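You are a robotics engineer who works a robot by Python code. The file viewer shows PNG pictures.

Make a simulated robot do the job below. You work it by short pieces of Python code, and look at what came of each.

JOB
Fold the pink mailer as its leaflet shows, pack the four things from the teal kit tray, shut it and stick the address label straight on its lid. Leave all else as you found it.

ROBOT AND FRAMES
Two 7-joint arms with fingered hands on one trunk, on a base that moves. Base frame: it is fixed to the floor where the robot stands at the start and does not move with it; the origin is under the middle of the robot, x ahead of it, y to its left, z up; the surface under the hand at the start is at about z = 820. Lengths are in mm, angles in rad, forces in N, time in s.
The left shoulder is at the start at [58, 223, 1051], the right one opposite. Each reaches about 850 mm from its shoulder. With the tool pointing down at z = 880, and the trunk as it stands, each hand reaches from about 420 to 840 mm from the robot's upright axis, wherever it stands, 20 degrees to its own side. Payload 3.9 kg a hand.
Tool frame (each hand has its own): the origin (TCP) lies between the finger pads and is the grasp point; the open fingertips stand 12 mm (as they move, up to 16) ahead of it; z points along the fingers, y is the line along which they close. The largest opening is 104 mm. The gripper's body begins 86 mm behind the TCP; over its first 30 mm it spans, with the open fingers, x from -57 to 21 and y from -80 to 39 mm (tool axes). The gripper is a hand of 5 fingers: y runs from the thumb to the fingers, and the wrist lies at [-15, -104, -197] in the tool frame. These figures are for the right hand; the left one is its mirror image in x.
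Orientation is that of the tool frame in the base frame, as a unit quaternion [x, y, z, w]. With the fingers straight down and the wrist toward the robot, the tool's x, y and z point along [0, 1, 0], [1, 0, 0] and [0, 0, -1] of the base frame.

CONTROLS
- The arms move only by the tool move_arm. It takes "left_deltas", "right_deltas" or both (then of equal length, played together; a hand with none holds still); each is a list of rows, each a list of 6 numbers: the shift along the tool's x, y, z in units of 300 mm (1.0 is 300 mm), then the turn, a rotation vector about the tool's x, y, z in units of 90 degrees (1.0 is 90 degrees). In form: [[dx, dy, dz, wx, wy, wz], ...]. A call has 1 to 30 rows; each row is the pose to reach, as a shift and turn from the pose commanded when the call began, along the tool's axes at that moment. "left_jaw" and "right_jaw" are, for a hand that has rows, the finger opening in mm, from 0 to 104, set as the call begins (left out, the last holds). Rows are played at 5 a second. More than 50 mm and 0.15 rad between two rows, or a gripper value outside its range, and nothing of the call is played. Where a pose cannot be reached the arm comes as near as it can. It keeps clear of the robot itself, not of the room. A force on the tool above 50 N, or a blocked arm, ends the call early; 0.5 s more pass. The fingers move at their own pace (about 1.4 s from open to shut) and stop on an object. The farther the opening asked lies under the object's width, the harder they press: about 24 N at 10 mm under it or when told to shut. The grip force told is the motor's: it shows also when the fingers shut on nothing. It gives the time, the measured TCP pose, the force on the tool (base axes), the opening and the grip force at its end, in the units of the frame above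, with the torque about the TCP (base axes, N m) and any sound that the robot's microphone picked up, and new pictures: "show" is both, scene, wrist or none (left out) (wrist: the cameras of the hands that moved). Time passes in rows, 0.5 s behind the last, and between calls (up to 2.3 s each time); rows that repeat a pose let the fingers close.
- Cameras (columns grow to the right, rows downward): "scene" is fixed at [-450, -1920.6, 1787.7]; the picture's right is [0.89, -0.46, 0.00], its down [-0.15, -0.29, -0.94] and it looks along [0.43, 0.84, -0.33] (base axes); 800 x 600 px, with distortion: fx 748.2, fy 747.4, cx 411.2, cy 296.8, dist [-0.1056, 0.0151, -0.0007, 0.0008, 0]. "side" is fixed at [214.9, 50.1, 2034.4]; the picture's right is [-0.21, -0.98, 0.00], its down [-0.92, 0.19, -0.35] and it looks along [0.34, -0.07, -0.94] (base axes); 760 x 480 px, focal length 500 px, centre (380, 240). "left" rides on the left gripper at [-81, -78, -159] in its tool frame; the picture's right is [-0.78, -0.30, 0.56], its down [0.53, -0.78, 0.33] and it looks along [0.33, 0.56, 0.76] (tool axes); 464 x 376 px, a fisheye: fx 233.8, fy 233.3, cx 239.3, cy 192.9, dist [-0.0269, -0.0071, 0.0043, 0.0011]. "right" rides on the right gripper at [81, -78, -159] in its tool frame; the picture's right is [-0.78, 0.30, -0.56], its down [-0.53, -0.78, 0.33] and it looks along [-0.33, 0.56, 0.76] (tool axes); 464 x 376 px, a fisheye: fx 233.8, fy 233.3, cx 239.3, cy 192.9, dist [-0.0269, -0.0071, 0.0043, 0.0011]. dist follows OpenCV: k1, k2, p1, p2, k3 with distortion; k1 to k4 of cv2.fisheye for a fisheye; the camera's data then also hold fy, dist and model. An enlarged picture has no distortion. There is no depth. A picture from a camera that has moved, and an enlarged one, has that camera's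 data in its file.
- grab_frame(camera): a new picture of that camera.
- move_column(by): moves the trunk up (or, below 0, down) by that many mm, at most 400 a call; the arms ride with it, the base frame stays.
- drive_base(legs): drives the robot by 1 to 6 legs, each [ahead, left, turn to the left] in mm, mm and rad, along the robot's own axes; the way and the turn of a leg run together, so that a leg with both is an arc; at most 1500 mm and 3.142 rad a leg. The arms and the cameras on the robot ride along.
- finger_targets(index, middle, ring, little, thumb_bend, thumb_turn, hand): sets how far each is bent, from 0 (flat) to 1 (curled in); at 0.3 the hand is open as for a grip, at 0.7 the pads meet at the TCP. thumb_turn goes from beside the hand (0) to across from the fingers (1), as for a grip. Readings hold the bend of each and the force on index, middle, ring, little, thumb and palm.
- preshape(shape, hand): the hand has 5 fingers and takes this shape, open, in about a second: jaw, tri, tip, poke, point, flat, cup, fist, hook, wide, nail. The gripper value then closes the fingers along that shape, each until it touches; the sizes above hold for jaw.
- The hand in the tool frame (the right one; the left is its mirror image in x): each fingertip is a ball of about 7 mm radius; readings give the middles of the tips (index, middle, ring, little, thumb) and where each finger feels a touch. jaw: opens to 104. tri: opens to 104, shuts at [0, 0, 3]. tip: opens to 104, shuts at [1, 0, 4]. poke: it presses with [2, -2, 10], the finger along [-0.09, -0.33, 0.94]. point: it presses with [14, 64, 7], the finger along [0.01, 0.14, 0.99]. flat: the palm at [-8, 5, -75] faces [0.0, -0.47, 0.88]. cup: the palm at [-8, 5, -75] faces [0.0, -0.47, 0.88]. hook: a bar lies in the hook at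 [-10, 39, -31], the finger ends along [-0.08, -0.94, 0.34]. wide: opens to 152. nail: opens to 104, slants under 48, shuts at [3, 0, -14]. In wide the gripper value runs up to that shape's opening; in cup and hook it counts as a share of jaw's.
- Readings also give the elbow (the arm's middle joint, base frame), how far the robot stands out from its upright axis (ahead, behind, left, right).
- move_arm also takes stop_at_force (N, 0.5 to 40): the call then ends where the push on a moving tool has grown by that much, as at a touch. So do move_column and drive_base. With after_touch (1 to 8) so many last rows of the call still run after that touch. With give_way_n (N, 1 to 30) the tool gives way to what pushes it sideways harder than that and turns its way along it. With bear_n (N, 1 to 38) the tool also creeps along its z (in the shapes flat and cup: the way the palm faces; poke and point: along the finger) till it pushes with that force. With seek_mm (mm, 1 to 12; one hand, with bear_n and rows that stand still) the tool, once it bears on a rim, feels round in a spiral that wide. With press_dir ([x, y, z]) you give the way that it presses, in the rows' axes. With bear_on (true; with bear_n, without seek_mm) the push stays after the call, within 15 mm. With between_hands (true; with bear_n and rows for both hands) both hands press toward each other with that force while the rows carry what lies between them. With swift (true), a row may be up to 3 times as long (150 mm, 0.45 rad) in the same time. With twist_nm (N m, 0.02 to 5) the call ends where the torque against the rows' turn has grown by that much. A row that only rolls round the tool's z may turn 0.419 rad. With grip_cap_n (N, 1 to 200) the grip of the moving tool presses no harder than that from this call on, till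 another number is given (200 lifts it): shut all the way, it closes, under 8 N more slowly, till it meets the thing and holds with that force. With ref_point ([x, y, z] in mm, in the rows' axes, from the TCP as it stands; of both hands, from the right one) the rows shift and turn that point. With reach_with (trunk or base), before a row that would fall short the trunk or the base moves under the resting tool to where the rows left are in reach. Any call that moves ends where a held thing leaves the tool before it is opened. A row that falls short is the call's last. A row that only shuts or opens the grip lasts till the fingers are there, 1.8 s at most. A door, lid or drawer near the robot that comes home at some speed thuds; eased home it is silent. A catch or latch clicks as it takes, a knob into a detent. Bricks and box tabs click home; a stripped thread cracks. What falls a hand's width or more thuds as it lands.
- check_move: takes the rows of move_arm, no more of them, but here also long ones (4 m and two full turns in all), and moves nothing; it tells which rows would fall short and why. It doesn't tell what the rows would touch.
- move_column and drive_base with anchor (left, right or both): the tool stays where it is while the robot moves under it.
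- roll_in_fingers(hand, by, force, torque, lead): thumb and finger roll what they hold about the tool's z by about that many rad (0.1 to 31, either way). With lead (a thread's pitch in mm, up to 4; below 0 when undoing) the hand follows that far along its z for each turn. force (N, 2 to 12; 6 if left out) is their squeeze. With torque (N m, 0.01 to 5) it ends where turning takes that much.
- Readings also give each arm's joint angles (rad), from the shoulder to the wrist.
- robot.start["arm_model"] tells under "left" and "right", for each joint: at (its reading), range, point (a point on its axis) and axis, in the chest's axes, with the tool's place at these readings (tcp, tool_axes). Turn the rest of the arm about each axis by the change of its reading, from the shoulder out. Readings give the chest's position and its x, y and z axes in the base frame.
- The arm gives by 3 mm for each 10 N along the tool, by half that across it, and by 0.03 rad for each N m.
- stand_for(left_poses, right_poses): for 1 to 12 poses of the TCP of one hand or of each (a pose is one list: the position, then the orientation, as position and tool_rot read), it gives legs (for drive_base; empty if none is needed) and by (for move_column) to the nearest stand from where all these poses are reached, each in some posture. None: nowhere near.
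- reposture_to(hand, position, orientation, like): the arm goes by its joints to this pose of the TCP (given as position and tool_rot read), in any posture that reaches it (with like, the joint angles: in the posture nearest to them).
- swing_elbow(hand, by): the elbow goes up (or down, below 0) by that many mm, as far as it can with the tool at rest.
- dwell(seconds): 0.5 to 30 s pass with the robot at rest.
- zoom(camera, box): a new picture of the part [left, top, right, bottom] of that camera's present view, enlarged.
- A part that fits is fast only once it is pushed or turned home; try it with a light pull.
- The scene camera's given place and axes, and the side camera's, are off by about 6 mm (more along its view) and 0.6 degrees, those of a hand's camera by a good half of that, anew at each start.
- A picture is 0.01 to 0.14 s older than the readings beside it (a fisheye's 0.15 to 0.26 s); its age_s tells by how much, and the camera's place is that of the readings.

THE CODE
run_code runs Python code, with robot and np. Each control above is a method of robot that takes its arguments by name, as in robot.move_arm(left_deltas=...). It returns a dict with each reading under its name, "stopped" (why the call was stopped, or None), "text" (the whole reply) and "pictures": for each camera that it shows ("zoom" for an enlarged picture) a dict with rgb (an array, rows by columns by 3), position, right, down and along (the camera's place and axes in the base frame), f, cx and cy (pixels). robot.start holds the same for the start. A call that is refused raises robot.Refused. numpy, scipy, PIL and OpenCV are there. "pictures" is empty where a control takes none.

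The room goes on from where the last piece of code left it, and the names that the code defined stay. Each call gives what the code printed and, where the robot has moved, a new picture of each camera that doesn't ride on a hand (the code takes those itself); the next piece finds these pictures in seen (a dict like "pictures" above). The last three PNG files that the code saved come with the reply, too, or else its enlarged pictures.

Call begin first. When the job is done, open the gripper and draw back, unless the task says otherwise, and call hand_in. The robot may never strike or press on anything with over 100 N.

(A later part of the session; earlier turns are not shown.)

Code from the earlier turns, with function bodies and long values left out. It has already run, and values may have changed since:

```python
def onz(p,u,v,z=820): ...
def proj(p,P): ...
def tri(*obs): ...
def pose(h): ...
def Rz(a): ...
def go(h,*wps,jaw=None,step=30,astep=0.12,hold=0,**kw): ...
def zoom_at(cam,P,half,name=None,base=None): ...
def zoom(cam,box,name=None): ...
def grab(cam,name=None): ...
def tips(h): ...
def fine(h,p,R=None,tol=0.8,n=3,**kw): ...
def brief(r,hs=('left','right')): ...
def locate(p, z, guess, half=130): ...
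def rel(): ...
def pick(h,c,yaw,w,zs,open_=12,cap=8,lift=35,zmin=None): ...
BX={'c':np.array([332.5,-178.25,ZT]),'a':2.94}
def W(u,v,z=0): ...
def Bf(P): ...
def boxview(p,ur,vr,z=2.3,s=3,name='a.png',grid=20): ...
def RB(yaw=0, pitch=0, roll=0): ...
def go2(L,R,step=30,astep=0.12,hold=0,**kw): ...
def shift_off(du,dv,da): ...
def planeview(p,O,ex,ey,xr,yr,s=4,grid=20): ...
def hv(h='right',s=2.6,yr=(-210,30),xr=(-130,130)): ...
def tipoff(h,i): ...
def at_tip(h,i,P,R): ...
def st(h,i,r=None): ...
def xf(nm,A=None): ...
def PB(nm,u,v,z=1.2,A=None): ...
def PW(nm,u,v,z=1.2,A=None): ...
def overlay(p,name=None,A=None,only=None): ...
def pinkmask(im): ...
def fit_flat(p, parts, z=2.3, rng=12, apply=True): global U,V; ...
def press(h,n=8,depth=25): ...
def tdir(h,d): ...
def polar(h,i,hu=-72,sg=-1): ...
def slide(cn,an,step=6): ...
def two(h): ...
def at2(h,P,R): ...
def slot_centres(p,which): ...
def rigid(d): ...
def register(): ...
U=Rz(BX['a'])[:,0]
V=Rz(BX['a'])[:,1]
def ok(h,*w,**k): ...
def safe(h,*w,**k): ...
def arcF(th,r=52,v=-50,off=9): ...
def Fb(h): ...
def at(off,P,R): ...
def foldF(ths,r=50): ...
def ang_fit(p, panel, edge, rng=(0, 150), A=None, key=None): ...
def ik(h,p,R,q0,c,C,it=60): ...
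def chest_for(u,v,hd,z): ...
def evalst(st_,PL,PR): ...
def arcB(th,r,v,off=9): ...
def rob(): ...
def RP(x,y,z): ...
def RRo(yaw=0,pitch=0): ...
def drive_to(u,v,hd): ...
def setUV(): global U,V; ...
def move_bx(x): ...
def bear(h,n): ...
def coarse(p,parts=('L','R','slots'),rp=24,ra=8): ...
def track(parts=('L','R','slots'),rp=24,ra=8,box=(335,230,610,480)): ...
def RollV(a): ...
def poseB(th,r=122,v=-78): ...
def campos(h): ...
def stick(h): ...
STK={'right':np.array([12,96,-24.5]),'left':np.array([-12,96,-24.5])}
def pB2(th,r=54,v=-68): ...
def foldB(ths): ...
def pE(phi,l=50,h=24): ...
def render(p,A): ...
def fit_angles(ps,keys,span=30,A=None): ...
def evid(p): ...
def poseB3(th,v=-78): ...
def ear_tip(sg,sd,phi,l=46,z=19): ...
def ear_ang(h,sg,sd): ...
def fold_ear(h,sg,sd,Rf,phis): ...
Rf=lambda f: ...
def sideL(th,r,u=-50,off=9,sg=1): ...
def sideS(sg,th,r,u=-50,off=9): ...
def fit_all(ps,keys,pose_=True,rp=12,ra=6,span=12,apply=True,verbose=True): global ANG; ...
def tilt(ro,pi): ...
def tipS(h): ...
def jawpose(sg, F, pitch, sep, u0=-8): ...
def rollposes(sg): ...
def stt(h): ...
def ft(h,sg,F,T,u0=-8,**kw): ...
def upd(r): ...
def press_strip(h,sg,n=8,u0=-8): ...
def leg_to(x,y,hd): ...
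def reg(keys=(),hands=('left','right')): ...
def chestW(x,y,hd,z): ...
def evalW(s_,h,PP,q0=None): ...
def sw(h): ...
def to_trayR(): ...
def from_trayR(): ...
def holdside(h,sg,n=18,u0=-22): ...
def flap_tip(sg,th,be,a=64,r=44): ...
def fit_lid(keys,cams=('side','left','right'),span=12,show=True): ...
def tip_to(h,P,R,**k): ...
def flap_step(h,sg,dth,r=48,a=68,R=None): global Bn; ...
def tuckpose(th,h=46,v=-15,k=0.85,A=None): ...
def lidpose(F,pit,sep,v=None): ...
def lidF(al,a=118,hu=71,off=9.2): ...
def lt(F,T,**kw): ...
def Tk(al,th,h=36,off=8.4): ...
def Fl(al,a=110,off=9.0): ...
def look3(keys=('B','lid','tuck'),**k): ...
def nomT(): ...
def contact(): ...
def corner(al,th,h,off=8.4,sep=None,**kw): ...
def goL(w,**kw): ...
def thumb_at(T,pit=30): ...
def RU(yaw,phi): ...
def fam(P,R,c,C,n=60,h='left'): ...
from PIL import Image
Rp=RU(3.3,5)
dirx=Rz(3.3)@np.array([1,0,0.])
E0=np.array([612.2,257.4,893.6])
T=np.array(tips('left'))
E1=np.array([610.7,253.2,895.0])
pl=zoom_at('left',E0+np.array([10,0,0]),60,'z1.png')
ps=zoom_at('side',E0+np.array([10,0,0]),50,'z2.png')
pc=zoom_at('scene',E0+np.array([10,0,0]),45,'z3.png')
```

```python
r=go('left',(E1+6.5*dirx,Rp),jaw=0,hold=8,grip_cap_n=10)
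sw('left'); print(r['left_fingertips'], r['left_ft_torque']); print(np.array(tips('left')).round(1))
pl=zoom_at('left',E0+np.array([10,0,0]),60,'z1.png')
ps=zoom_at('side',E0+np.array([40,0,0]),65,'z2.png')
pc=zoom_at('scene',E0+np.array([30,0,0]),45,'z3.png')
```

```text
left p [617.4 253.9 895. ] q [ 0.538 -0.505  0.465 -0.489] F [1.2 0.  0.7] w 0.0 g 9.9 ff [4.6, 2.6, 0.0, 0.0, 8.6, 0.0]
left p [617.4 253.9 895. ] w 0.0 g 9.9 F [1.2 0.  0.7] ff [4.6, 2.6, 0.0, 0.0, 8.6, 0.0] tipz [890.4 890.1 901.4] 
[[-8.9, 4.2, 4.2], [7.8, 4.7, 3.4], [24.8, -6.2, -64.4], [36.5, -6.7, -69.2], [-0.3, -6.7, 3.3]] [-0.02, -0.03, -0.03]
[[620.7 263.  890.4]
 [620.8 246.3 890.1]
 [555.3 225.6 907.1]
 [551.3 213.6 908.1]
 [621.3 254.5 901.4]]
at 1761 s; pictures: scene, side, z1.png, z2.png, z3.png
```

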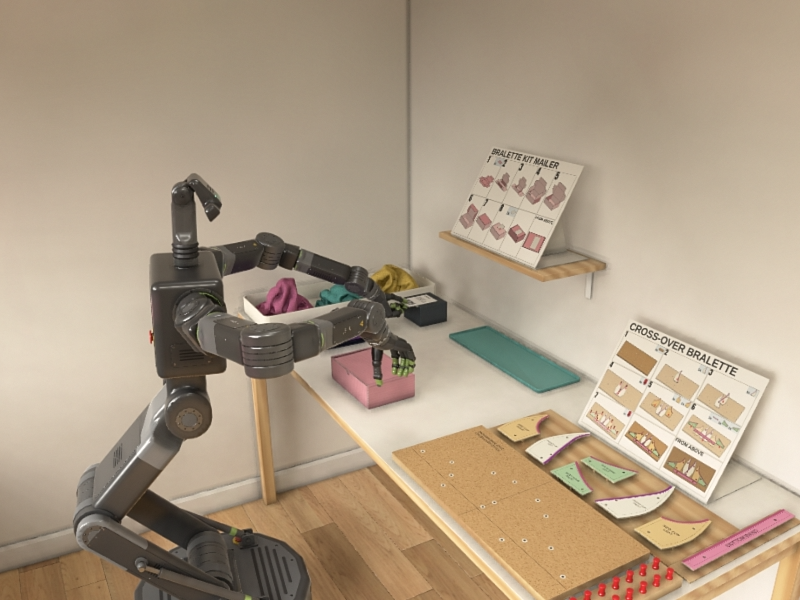

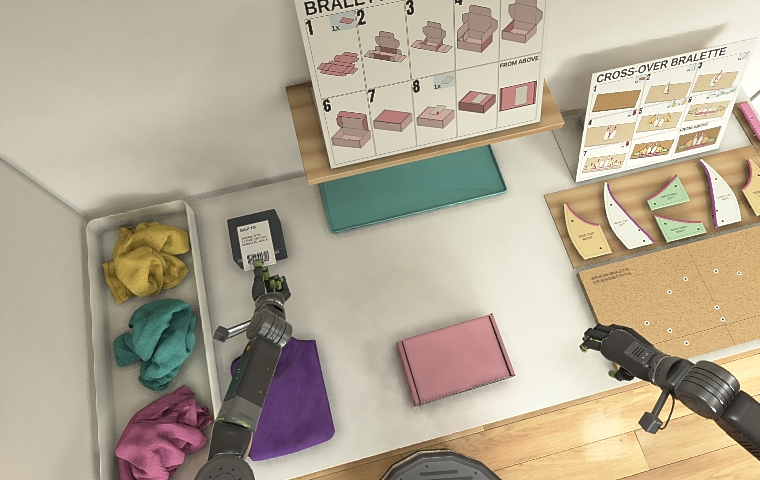

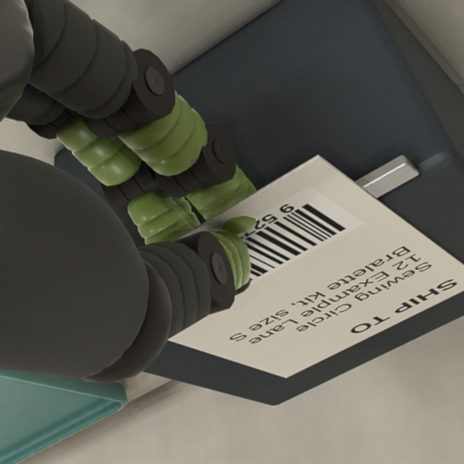

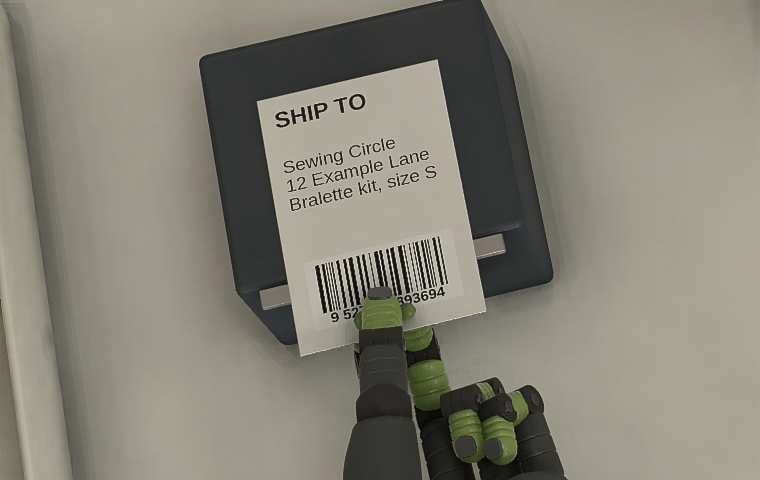

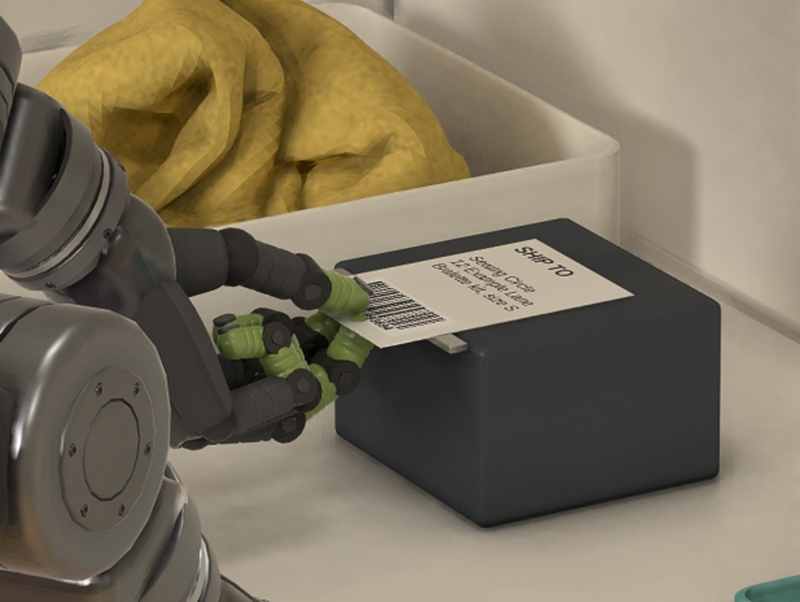

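```python
P0=E1+6.5*dirx
for k in range(1,5):
    r=go('left',(P0-2.5*k*dirx+[0,0,0.4*k],Rp),stop_at_force=5,step=1.3,hold=2)
    print(r['stopped'],r.get('left_mean force'),r['left_fingertips'][0],r['left_fingertips'][4])
    if r['stopped']: break
ps=zoom_at('side',E0+np.array([40,0,0]),65,'z2.png')
pc=zoom_at('scene',E0+np.array([30,0,0]),45,'z3.png')
```

```text
left p [616.5 253.9 895. ] q [ 0.535 -0.505  0.464 -0.494] F [4.4 1.5 1. ] w 0.0 g 10.1 ff [4.4, 2.3, 0.0, 0.0, 7.5, 0.0]
None [4.42, 1.5, 0.99] [-8.4, 4.0, 3.4] [-0.3, -6.7, 3.3]
left p [611.5 253.9 896. ] q [ 0.538 -0.508  0.461 -0.489] F [-0.1  0.4 -0.1] w 0.0 g 10.1 ff [4.7, 3.3, 0.1, 0.0, 8.0, 0.0]
None [-0.07, 0.41, -0.06] [-8.4, 4.0, 3.4] [-0.1, -5.2, 2.8]
left p [608.4 252.2 895.9] q [ 0.538 -0.505  0.464 -0.49 ] F [-0.2 -0.2 -0.5] w 0.0 g 10.5 ff [5.0, 3.6, 0.0, 0.1, 8.6, 0.0]
None [-0.24, -0.23, -0.49] [-8.4, 4.0, 3.4] [-0.1, -5.2, 2.8]
left p [607.3 252.8 895.7] q [ 0.532 -0.505  0.468 -0.492] F [-0.2  0.3  0. ] w 0.0 g 10.0 ff [4.7, 3.6, 0.0, 0.1, 8.4, 0.0]
None [-0.22, 0.34, 0.02] [-7.6, 2.3, 3.8] [0.4, -6.5, 3.2]
at 1765 s; pictures: scene, side, z2.png, z3.png
```

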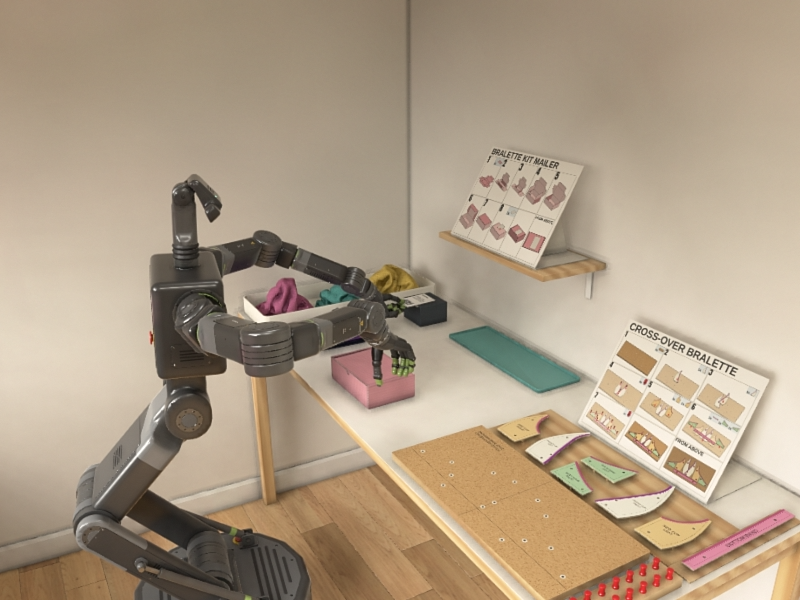

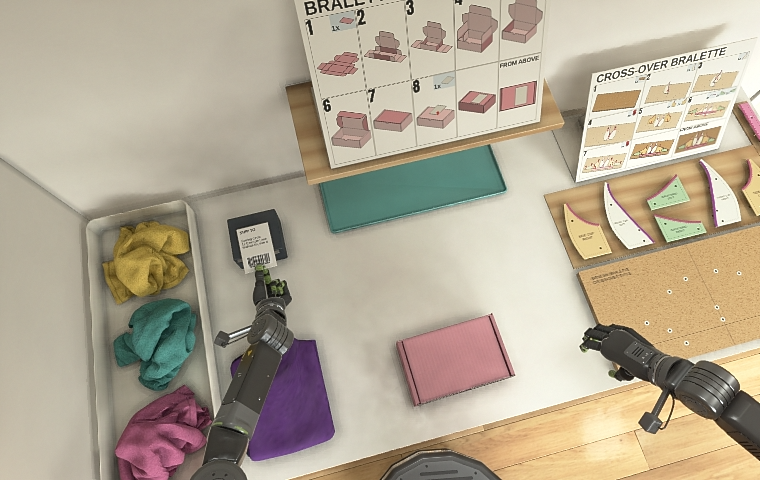

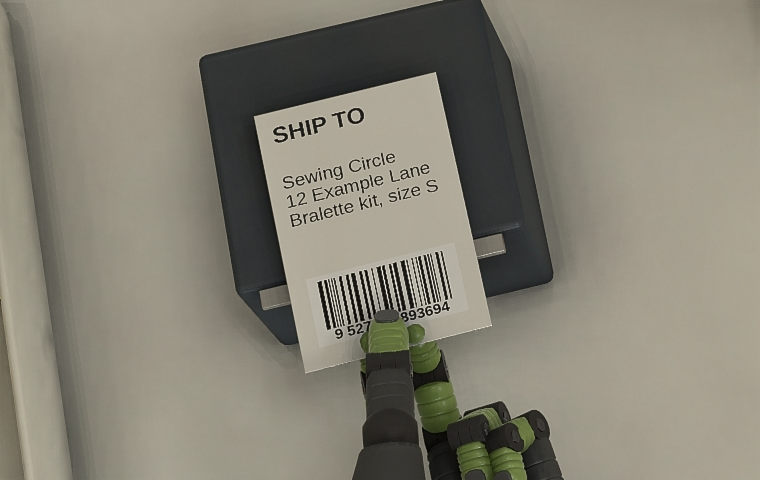

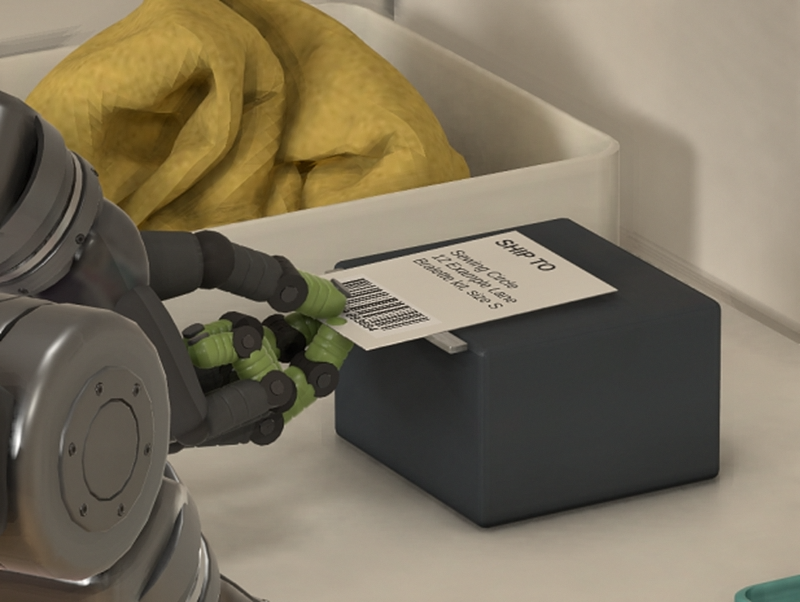

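```python
r=go('left',(P0-25*dirx+[0,0,25],Rp),step=8)
r=go('left',(P0-90*dirx+[0,0,85],Rp),step=20)
Ph=W(-50,-19,70+85); Rh=RU(4.7,12)
r=safe('left',(np.array([400,60,990.]),RU(4,8)),(Ph,Rh),step=25)
print(r['left_joint angles'],r['left_elbow'],r['left_finger forces'])
ps=zoom_at('side',W(0,0,100),110,'z2.png')
pc=zoom_at('scene',W(0,0,100),90,'z3.png')
gl=grab('left','gl.png')
```

```text
left p [592.5 254.2 921.4] q [ 0.535 -0.507  0.463 -0.493] F [-0.2 -0.1  0.7] w 0.0 g 9.9 ff [4.8, 3.8, 0.1, 0.0, 8.3, 0.1]
left p [525.6 247.2 980.7] q [ 0.538 -0.507  0.463 -0.489] F [ 0.1  0.7 -0.1] w 0.0 g 9.9 ff [4.9, 3.7, 0.0, 0.0, 8.4, 0.1]
[1.66, 0.019, -1.742, 1.908, 0.939, -1.775, -1.04] [210.3, 78.5, 1169.9] [4.5, 4.1, 0.0, 0.1, 8.7, 0.1]
at 1773 s; pictures: scene, side, z2.png, z3.png, gl.png
```

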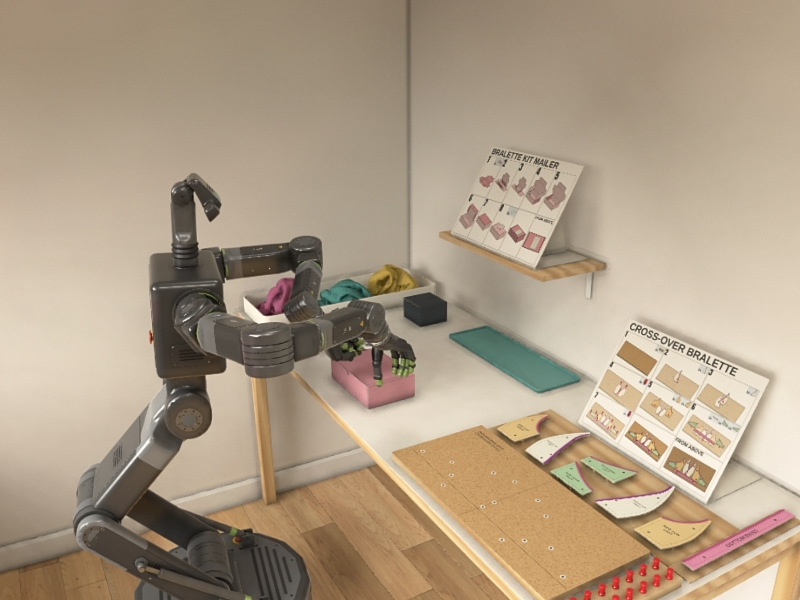

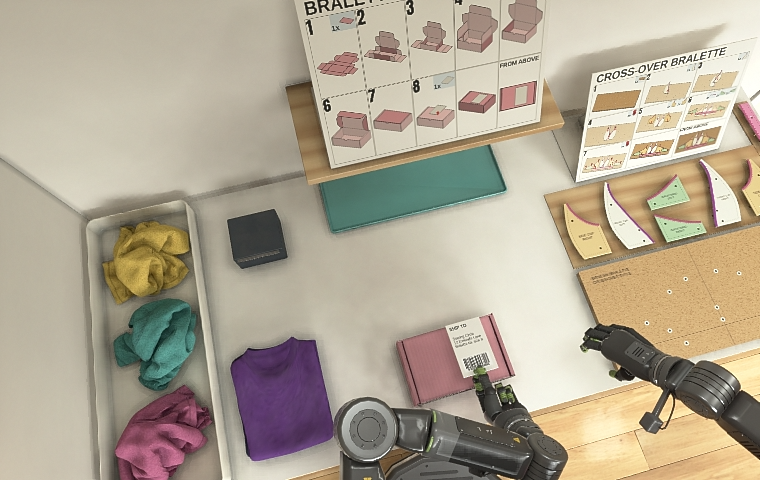

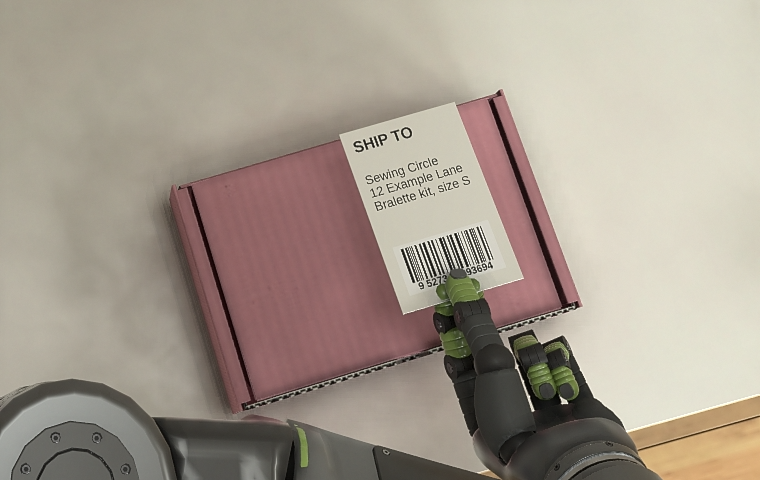

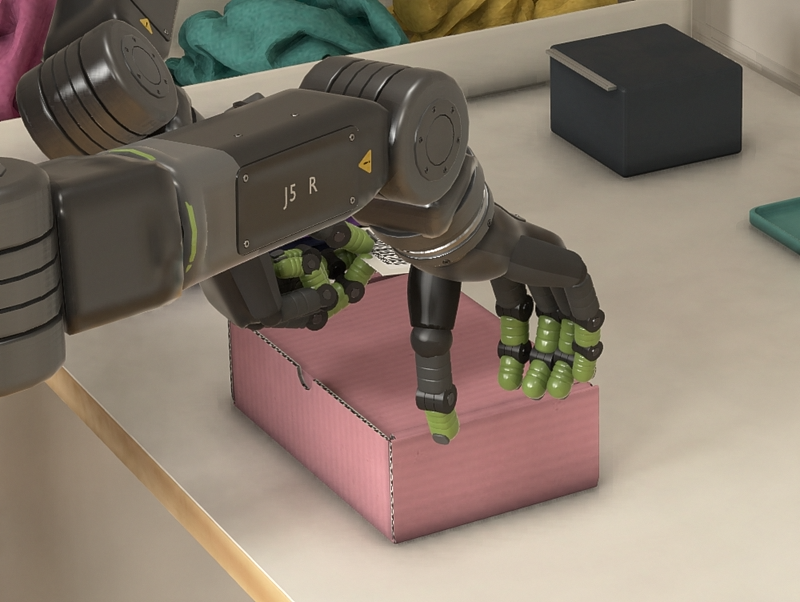

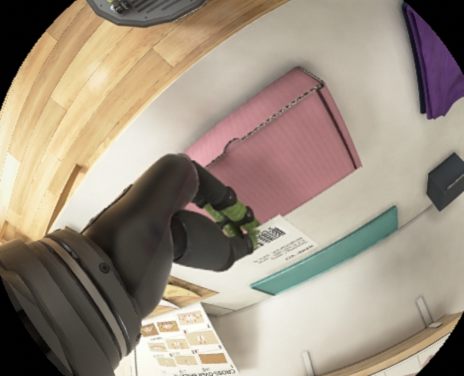

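```python
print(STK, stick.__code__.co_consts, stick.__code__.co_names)
r=robot.dwell(seconds=0.5); upd(r); qR=np.array(r['right_joint angles'])
for yaw in [30,50,70,90]:
    for pit in [0,20]:
        R=RB(yaw,pit)
        print(yaw,pit,evalW((-166,-79,-7.8,1161),'right',[(W(35,-60,200),R),(W(35,-19,80),R),(W(-35,-19,80),R)],qR))
r=safe('right',(W(0,-200,290),RB(55,0)))
ps=zoom_at('side',W(0,0,100),110,'z2.png')
pc=zoom_at('scene',W(0,0,100),80,'z3.png')
gr=grab('right','gr.png')
```

```text
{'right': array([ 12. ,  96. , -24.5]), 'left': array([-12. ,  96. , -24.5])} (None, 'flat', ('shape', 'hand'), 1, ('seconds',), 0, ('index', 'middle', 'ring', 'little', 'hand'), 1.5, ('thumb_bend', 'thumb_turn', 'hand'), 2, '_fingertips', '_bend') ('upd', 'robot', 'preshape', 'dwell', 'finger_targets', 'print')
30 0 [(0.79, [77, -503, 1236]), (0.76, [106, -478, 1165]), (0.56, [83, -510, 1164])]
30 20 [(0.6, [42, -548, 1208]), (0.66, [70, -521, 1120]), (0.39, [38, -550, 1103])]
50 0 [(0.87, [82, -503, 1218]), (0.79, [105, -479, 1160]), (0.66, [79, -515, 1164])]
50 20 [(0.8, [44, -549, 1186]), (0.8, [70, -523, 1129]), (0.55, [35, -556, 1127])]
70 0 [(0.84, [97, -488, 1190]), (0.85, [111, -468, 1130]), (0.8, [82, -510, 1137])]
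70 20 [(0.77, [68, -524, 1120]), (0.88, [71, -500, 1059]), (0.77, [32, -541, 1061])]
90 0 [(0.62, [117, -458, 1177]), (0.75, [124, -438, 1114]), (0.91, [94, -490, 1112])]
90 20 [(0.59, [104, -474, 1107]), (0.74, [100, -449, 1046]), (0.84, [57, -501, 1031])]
at 1776 s; pictures: scene, side, z2.png, z3.png, gr.png
```

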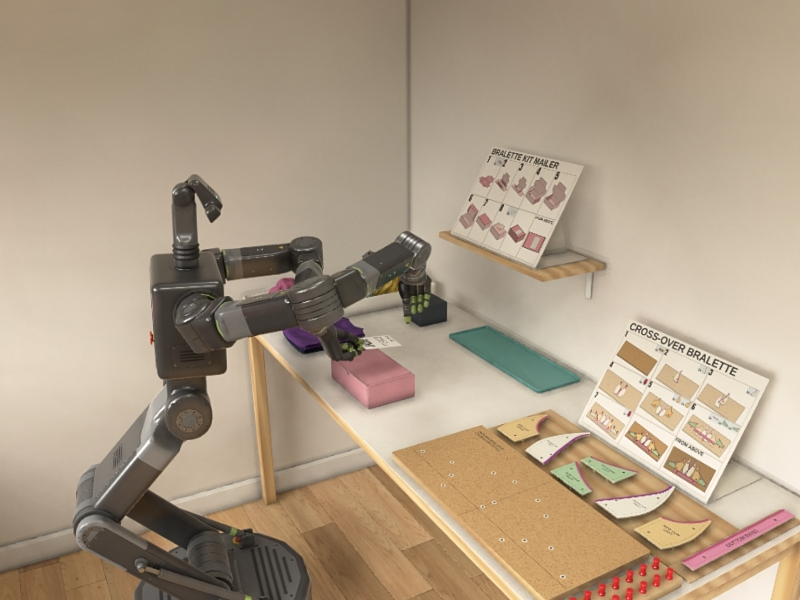

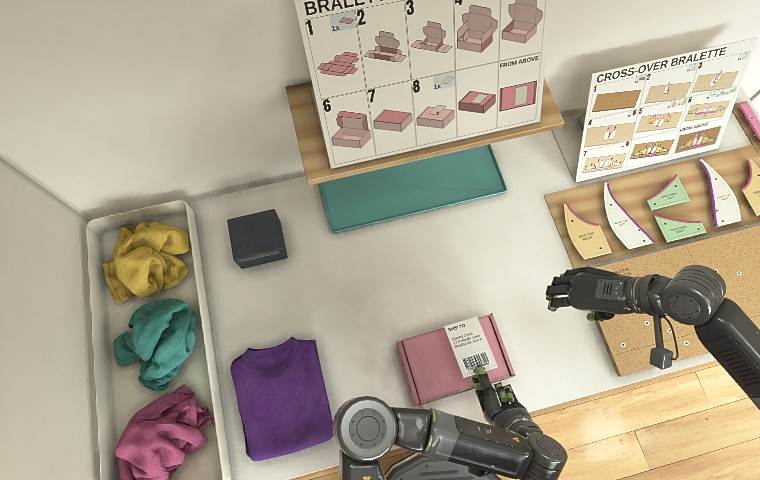

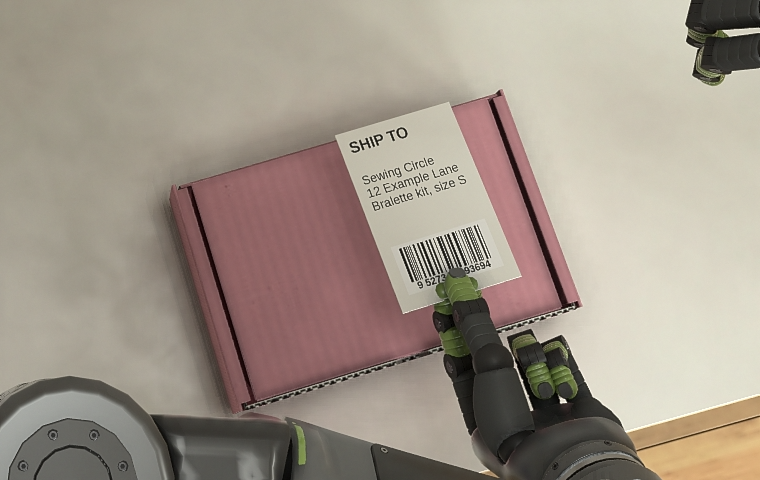

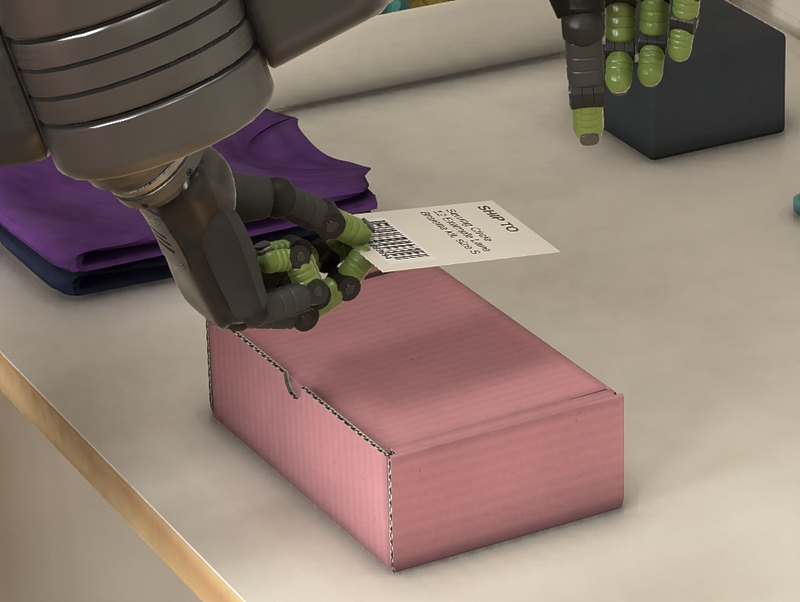

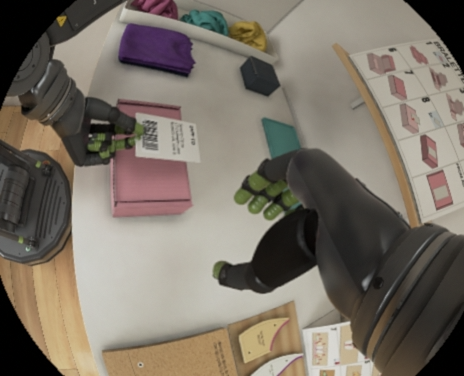

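```python
from scipy.optimize import least_squares
from scipy.spatial.transform import Rotation as Rot
from scipy.ndimage import map_coordinates, gaussian_filter
from PIL import ImageDraw
LL,LWd=113.7,76.3
def labpts(x):
    R=Rot.from_euler('ZYX',x[3:6],degrees=True).as_matrix()
    return np.array([x[:3]+R@np.array([a*LL/2,b*LWd/2,0]) for a,b in [(-1,1),(-1,-1),(1,-1),(1,1)]])  # FL FR BR BL
def pj(p,P): return np.array(proj(p,np.atleast_2d(P))).reshape(-1,2)
def labfit(x0,pics,span=(8,4,2.5),name='lab.png',fix=None):
    x=np.array(x0,float)
    ims=[gaussian_filter(p['rgb'].astype(float),(0.8,0.8,0)) for p in pics]
    for sp in span:
        obs=[]
        Cn=labpts(x)
        for ip,(p,im) in enumerate(zip(pics,ims)):
            for e in range(4):
                for t in np.linspace(.04,.96,24):
                    if e==0 and .22<t<.78: continue
                    a,b=pj(p,Cn[[e,(e+1)%4]]); q=pj(p,Cn[e]*(1-t)+Cn[(e+1)%4]*t)[0]
                    d=(b-a)/np.linalg.norm(b-a); n=np.array([d[1],-d[0]])
                    if n@(q-pj(p,x[:3])[0])<0: n=-n
                    s=np.arange(-sp,sp+.01,.25); pts=q+s[:,None]*n
                    if pts.min()<2 or pts[:,0].max()>im.shape[1]-3 or pts[:,1].max()>im.shape[0]-3: continue
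                    g=np.mean([map_coordinates(im[...,1],[(pts+k*d)[:,1],(pts+k*d)[:,0]],order=1) for k in (-2,0,2)],0)
                    gr=-np.gradient(g,.25); i=gr.argmax()
                    if gr[i]>3 and 0<i<len(s)-1: obs.append((ip,e,t,pts[i],n))
        def f(y):
            Cn=labpts(y); out=[]
            E=[pj(p,Cn) for p in pics]
            for ip,e,t,q,n in obs:
                a,b=E[ip][e],E[ip][(e+1)%4]; d=(b-a)/np.linalg.norm(b-a)
                out.append(d[0]*(q-a)[1]-d[1]*(q-a)[0])
            if fix is not None: out+=list(fix(y))
            return np.array(out)
        sol=least_squares(f,x,loss='cauchy',f_scale=0.7); x=sol.x
    res_=np.abs(f(x))
    tiles=[]
    for ip,p in enumerate(pics):
        im=Image.fromarray(p['rgb']).copy(); dr=ImageDraw.Draw(im)
        for q in pj(p,labpts(x)): dr.ellipse([q[0]-3,q[1]-3,q[0]+3,q[1]+3],outline=(0,0,255))
        im.save(name.replace('.png',f'{ip}.png'))
    print('label: centre uvz',np.round(Bf(x[:3]),1),'yaw rel %.2f pitch %.2f roll %.2f'%(x[3]-BX['a'],x[4],x[5]),'n',len(obs),'med res %.2f'%np.median(res_))
    print('   corners',np.round([Bf(c) for c in labpts(x)],1).tolist())
    return x
cs=[((403,313),None),((521,276),(384,272)),((450,102),(560,252)),((335,135),(506,200))]
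Q=[tri((ps,*a),(pc,*b)) for a,b in cs[1:]]; print(Q)
FR,BR,BL=[q[0] for q in Q]; ex=(BR-FR)/np.linalg.norm(BR-FR); ey=(BL-BR); ey-=ex*(ex@ey); ey/=np.linalg.norm(ey)
xl=np.r_[(FR+BL)/2,Rot.from_matrix(np.c_[ex,ey,np.cross(ex,ey)]).as_euler('ZYX',degrees=True)]
xl=labfit(xl,[ps,pc])
boxview(ps,(-90,90),(-130,130),z=70,s=4,name='a.png',grid=10)
```

```text
[(array([ 273.506, -213.275,  972.03 ]), [0.2, 0.2]), (array([ 385.261, -202.168,  957.764]), [0.6, 0.6]), (array([ 382.531, -127.466,  960.928]), [3.5, 3.5])]
label: centre uvz [  9.9 -23.6 146.6] yaw rel 1.78 pitch 7.50 roll 3.45 n 157 med res 0.25
   corners [[-47.4, 12.7, 156.3], [-45.6, -63.5, 151.7], [67.1, -60.0, 136.9], [65.3, 16.2, 141.4]]
at 1776 s; pictures: lab0.png, lab1.png, a.png
```

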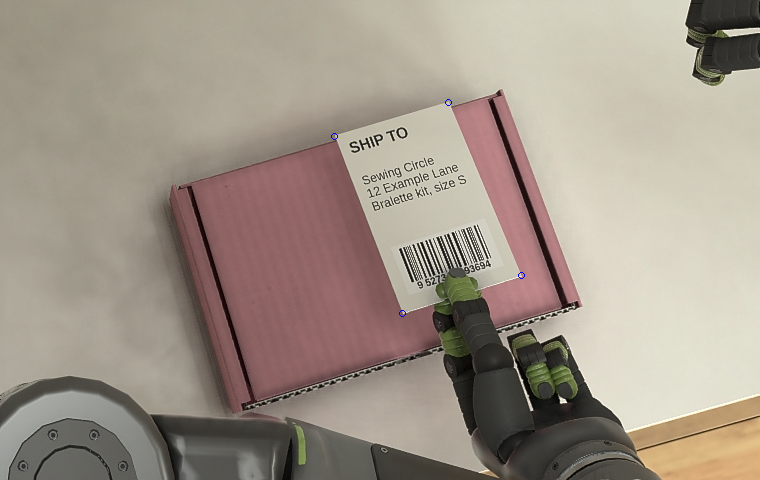

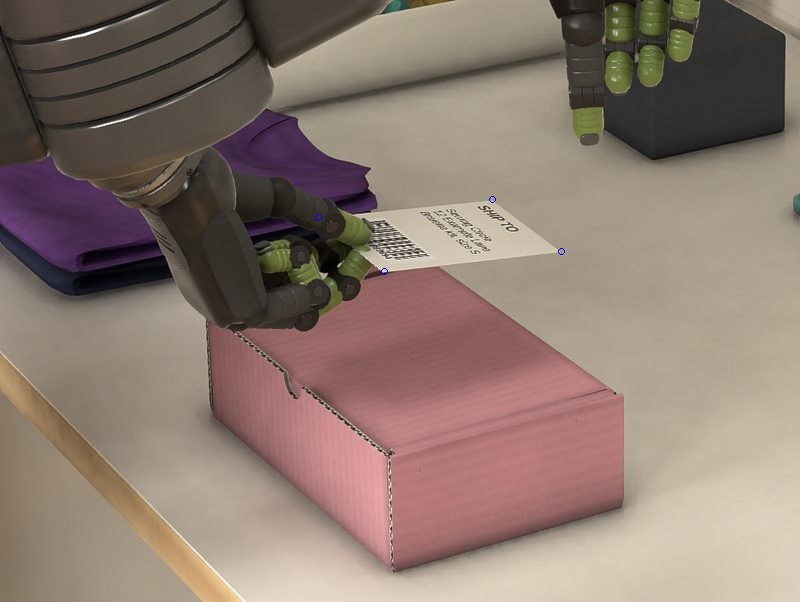

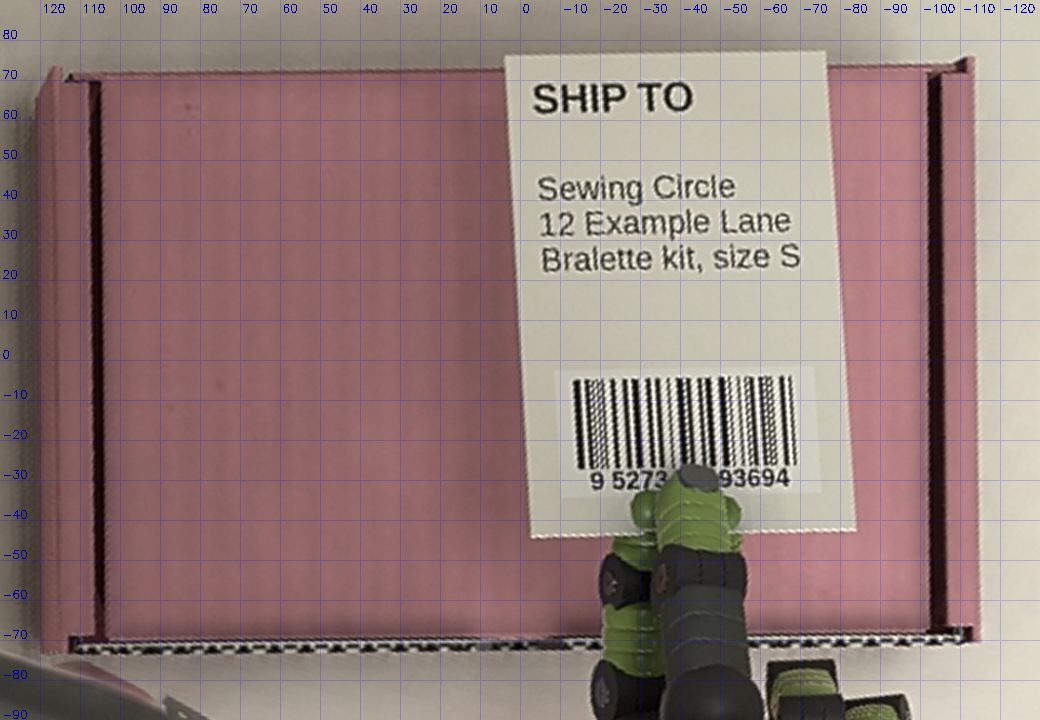

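```python
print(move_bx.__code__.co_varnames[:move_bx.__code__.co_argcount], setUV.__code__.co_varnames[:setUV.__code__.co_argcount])
cnew=W(1.5,1.0,0); BX['c']=np.array([cnew[0],cnew[1],820.5]); BX['a']=BX['a']+0.5
try: setUV()
except Exception as e: print(e)
print(BX,U,V,W(0,0,0),W(100,0,0))
def Rl(x): return Rot.from_euler('ZYX',x[3:6],degrees=True).as_matrix()
def want(hgt,pitch=23,u=56.85,v=-19):
    x=np.array([0,0,0,BX['a'],pitch,0.]); x[:3]=W(u,v,70+hgt)-Rl(x)@np.array([LL/2,0,0]); return x
def hand_for(xd,xc,PR=None):
    P,R=PR if PR is not None else pose('left')
    dR=Rl(xd)@Rl(xc).T
    return xd[:3]+dR@(P-xc[:3]),dR@R
xd=want(15); Pn,Rn=hand_for(xd,xl); print(Bf(Pn),Rn.round(2))
ok('left',(Pn,Rn))
r=go('left',(Pn,Rn),step=8,astep=0.04,stop_at_force=3); PcL,RcL=Pn,Rn
print(r['stopped'],r['left_joint angles'])
def meas(x0,**k):
    global ps,pc
    ps=zoom_at('side',W(0,-10,80),95); pc=zoom_at('scene',W(0,-19,85),62)
    return labfit(x0,[ps,pc],**k)
xl=meas(xd,span=(12,6,3))
```

```text
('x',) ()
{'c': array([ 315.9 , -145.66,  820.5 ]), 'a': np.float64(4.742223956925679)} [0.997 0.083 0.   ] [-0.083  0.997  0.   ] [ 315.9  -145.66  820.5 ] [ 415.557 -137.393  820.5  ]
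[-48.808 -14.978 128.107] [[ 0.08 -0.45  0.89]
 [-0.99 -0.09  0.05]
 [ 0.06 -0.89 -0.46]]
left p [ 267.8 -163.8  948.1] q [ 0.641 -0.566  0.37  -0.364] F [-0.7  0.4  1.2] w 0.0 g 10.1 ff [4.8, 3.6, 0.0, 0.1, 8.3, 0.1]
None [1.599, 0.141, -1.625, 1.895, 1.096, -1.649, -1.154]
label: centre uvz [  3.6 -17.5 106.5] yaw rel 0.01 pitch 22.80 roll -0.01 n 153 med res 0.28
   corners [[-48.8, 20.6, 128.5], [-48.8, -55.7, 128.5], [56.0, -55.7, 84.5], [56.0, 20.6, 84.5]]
at 1778 s; pictures: scene, side, lab0.png, lab1.png
```

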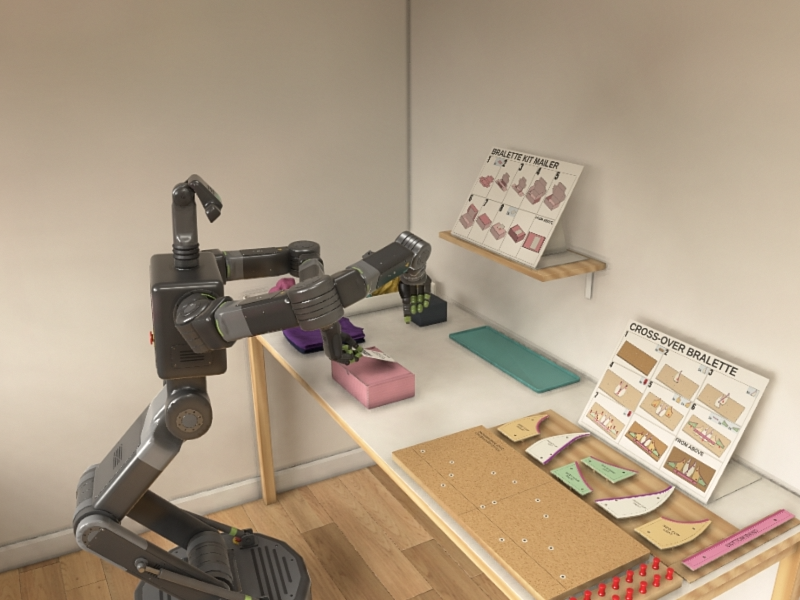

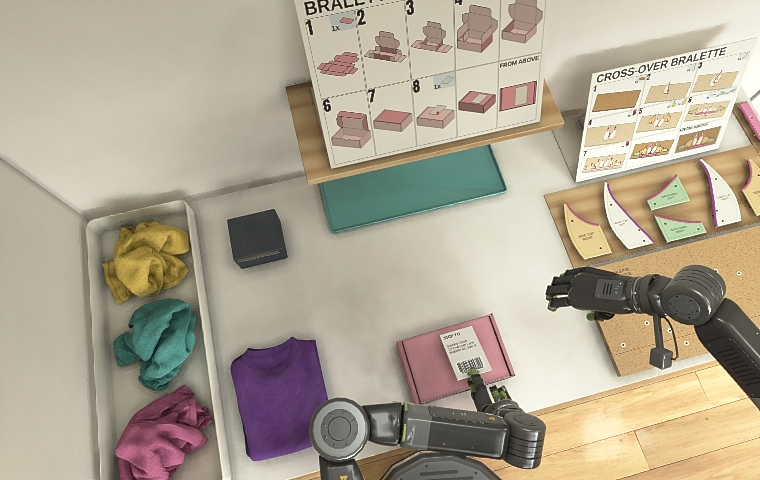

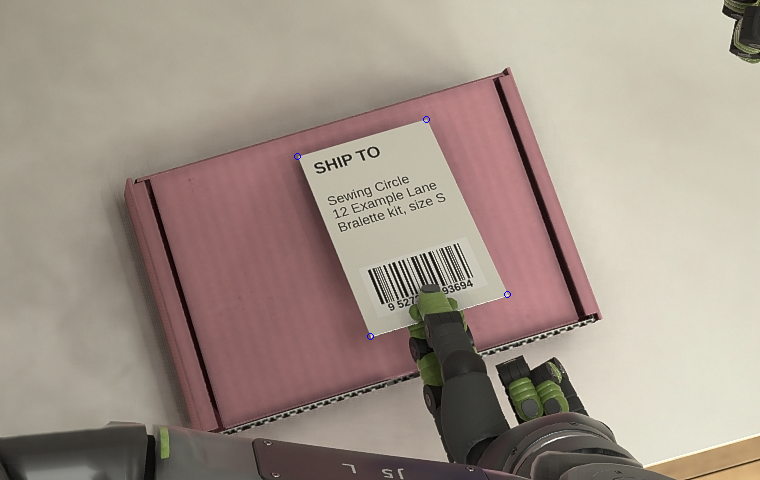

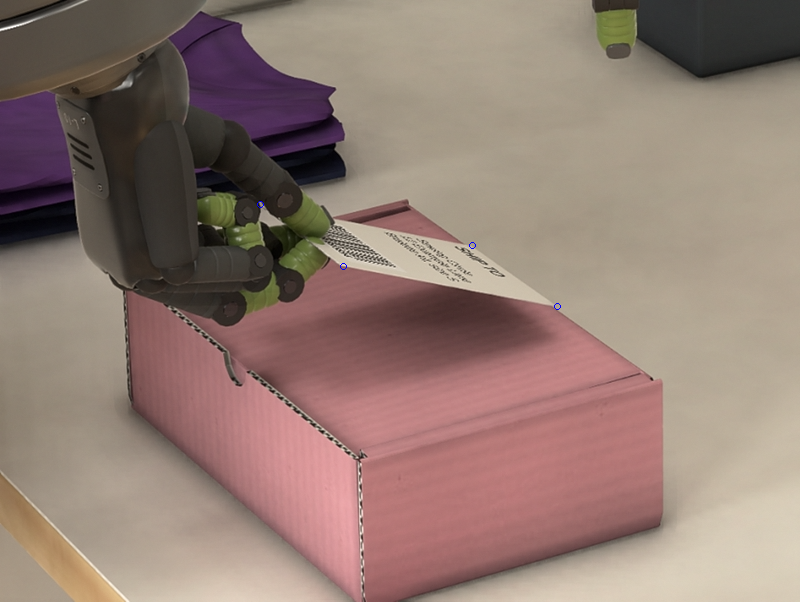

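```python
print('box corners',[ (Bf(t[0]).round(1),t[1]) for t in (tri((ps,511,69),(pc,662,379)),tri((ps,601,319),(pc,367,458)))])
r=robot.preshape(shape='poke',hand='right'); upd(r); print(r['right_fingertips'])
r=robot.dwell(seconds=1); upd(r); print(r['right_fingertips'])
tipo=np.array(r['right_fingertips'][0])
Rr_=RB(80,10)
def RT(u,v,z,R=None):
    R=Rr_ if R is None else R
    return (W(u,v,z)-R@tipo,R)
r=safe('right',RT(47,-120,190),RT(47,-19,125),stop_at_force=4)
print(r['stopped'],r['right_joint angles'],r['right_elbow']); print([Bf(t).round(1).tolist() for t in tips('right')])
xl=meas(xl,span=(6,3))
pr=zoom_at('right',W(10,-19,85),85,'z3.png')
```

```text
box corners [(array([  72.1, -115.8,   70. ]), [0.3, 0.3]), (array([ -72.1, -115.2,   69.7]), [1.1, 1.1])]
[[2.2, 5.9, 4.9], [-8.6, -2.9, -42.3], [-24.9, -7.4, -52.8], [-37.6, -8.8, -55.6], [10.9, -1.0, -38.3]]
[[2.5, 0.6, 3.3], [-9.2, -3.8, -47.8], [-24.8, -6.7, -54.3], [-36.5, -8.7, -60.5], [6.1, -2.7, -41.3]]
None [1.653, 0.422, -1.74, 1.213, 2.379, -0.948, -1.122] [114.6, -465.9, 1167.4]
[[45.7, -19.6, 126.8], [55.8, -34.2, 176.2], [70.5, -40.8, 182.2], [81.4, -45.9, 188.0], [41.8, -30.6, 169.6]]
label: centre uvz [  3.2 -14.9 105.3] yaw rel 2.12 pitch 24.02 roll 0.82 n 144 med res 0.30
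   corners [[-49.9, 21.3, 129.0], [-47.5, -55.0, 128.0], [56.2, -51.1, 81.7], [53.9, 25.1, 82.7]]
at 1792 s; pictures: scene, side, lab0.png, lab1.png, z3.png
```

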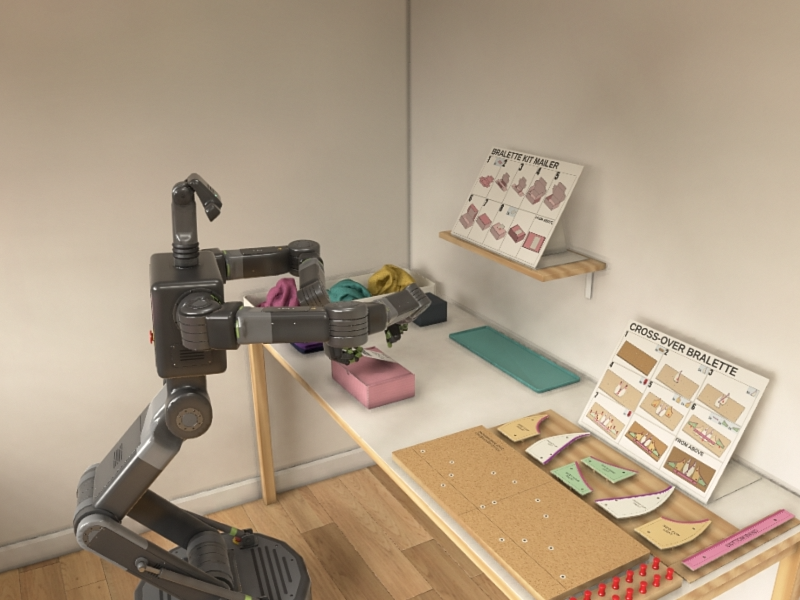

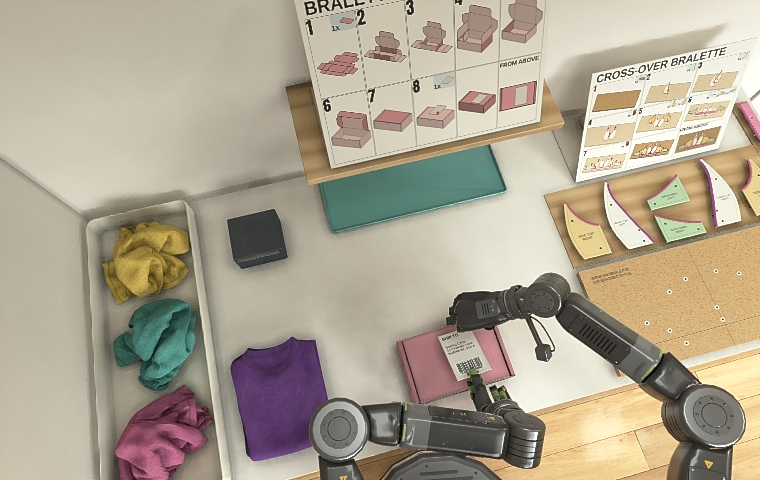

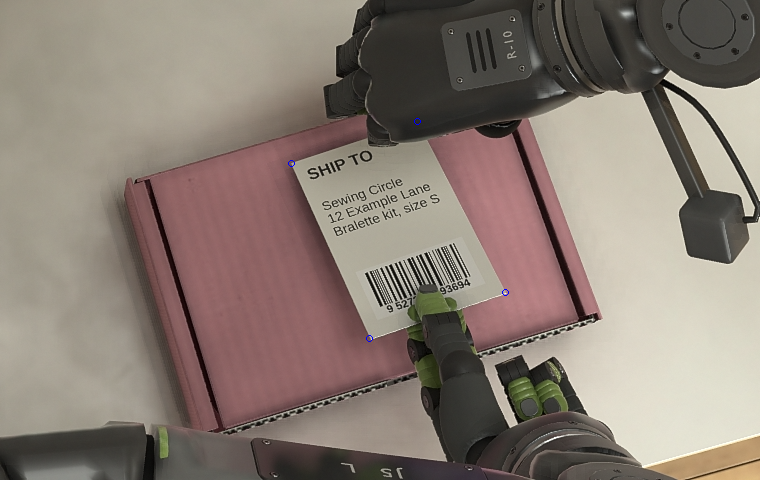

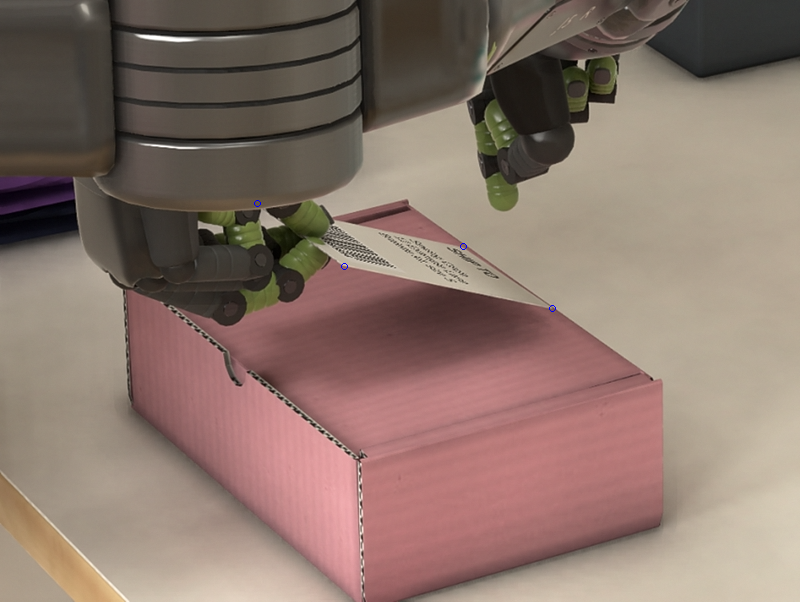

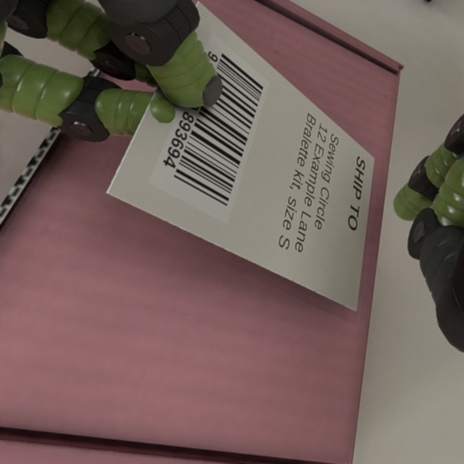

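```python
T=np.array(tips('right'))[0]
print('scene pred',pj(pc,T),'seen (503,195)')
print('right pred tip',pj(pr,T),'seen (410,204)')
print('right pred corners',pj(pr,labpts(xl)).round(0).tolist(),'seen FR(108,190) BR(357,309) BL(375,157)')
def f(d):
    return np.r_[(pj(pr,labpts(xl)[1:]+d)-np.array([[108,190],[357,309],[375,157]])).ravel(),(pj(pc,T-d)[0]-[503,195])]
s=least_squares(f,np.zeros(3)); print('arm-frame minus cam-frame',s.x.round(1),np.round([s.x@U,s.x@V],1),s.fun.round(1))
```

```text
scene pred [[495.17  194.325]] seen (503,195)
right pred tip [[403.719 200.704]] seen (410,204)
right pred corners [[200.0, 6.0], [110.0, 198.0], [356.0, 312.0], [375.0, 160.0]] seen FR(108,190) BR(357,309) BL(375,157)
arm-frame minus cam-frame [-1.4  1.5  0.6] [-1.2  1.6] [-0.2  0.5 -1.9 -1.7 -1.3 -1.2 -3.6  1.3]
at 1792 s; pictures: none, as the robot has not moved
```

```python
xd=want(4,21.5); Pn,Rn=hand_for(xd,xl,(PcL,RcL))
r=go('left',(Pn,Rn),step=4,astep=0.02,stop_at_force=3); PcL,RcL=Pn,Rn; print(r['stopped'])
r=go('right',RT(48,-19,93),step=10,stop_at_force=2); print(r['stopped'],Bf(tips('right')[0]).round(1))
xl=meas(xd,span=(8,4,2.5))
```

```text
left p [ 267.7 -167.4  936.5] q [ 0.623 -0.567  0.391 -0.37 ] F [-0.1 -0.2 -0.1] w 0.0 g 10.1 ff [4.8, 3.9, 0.0, 0.0, 8.6, 0.0]
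None
right p [ 367.4 -163.9  915.6] q [0.047 0.995 0.085 0.003] F [ 0.2  0.3 -1.2] w 0.2 g 0.1 ff [0.1, 0.0, 0.0, 0.0, 0.1, 0.0]
None [ 46.4 -21.4  92.1]
label: centre uvz [  3.  -21.8  96.1] yaw rel -0.88 pitch 21.76 roll 0.06 n 137 med res 0.25
   corners [[-49.2, 17.2, 117.2], [-50.4, -59.1, 117.2], [55.2, -60.7, 75.0], [56.4, 15.6, 75.1]]
at 1795 s; pictures: scene, side, lab0.png, lab1.png
```

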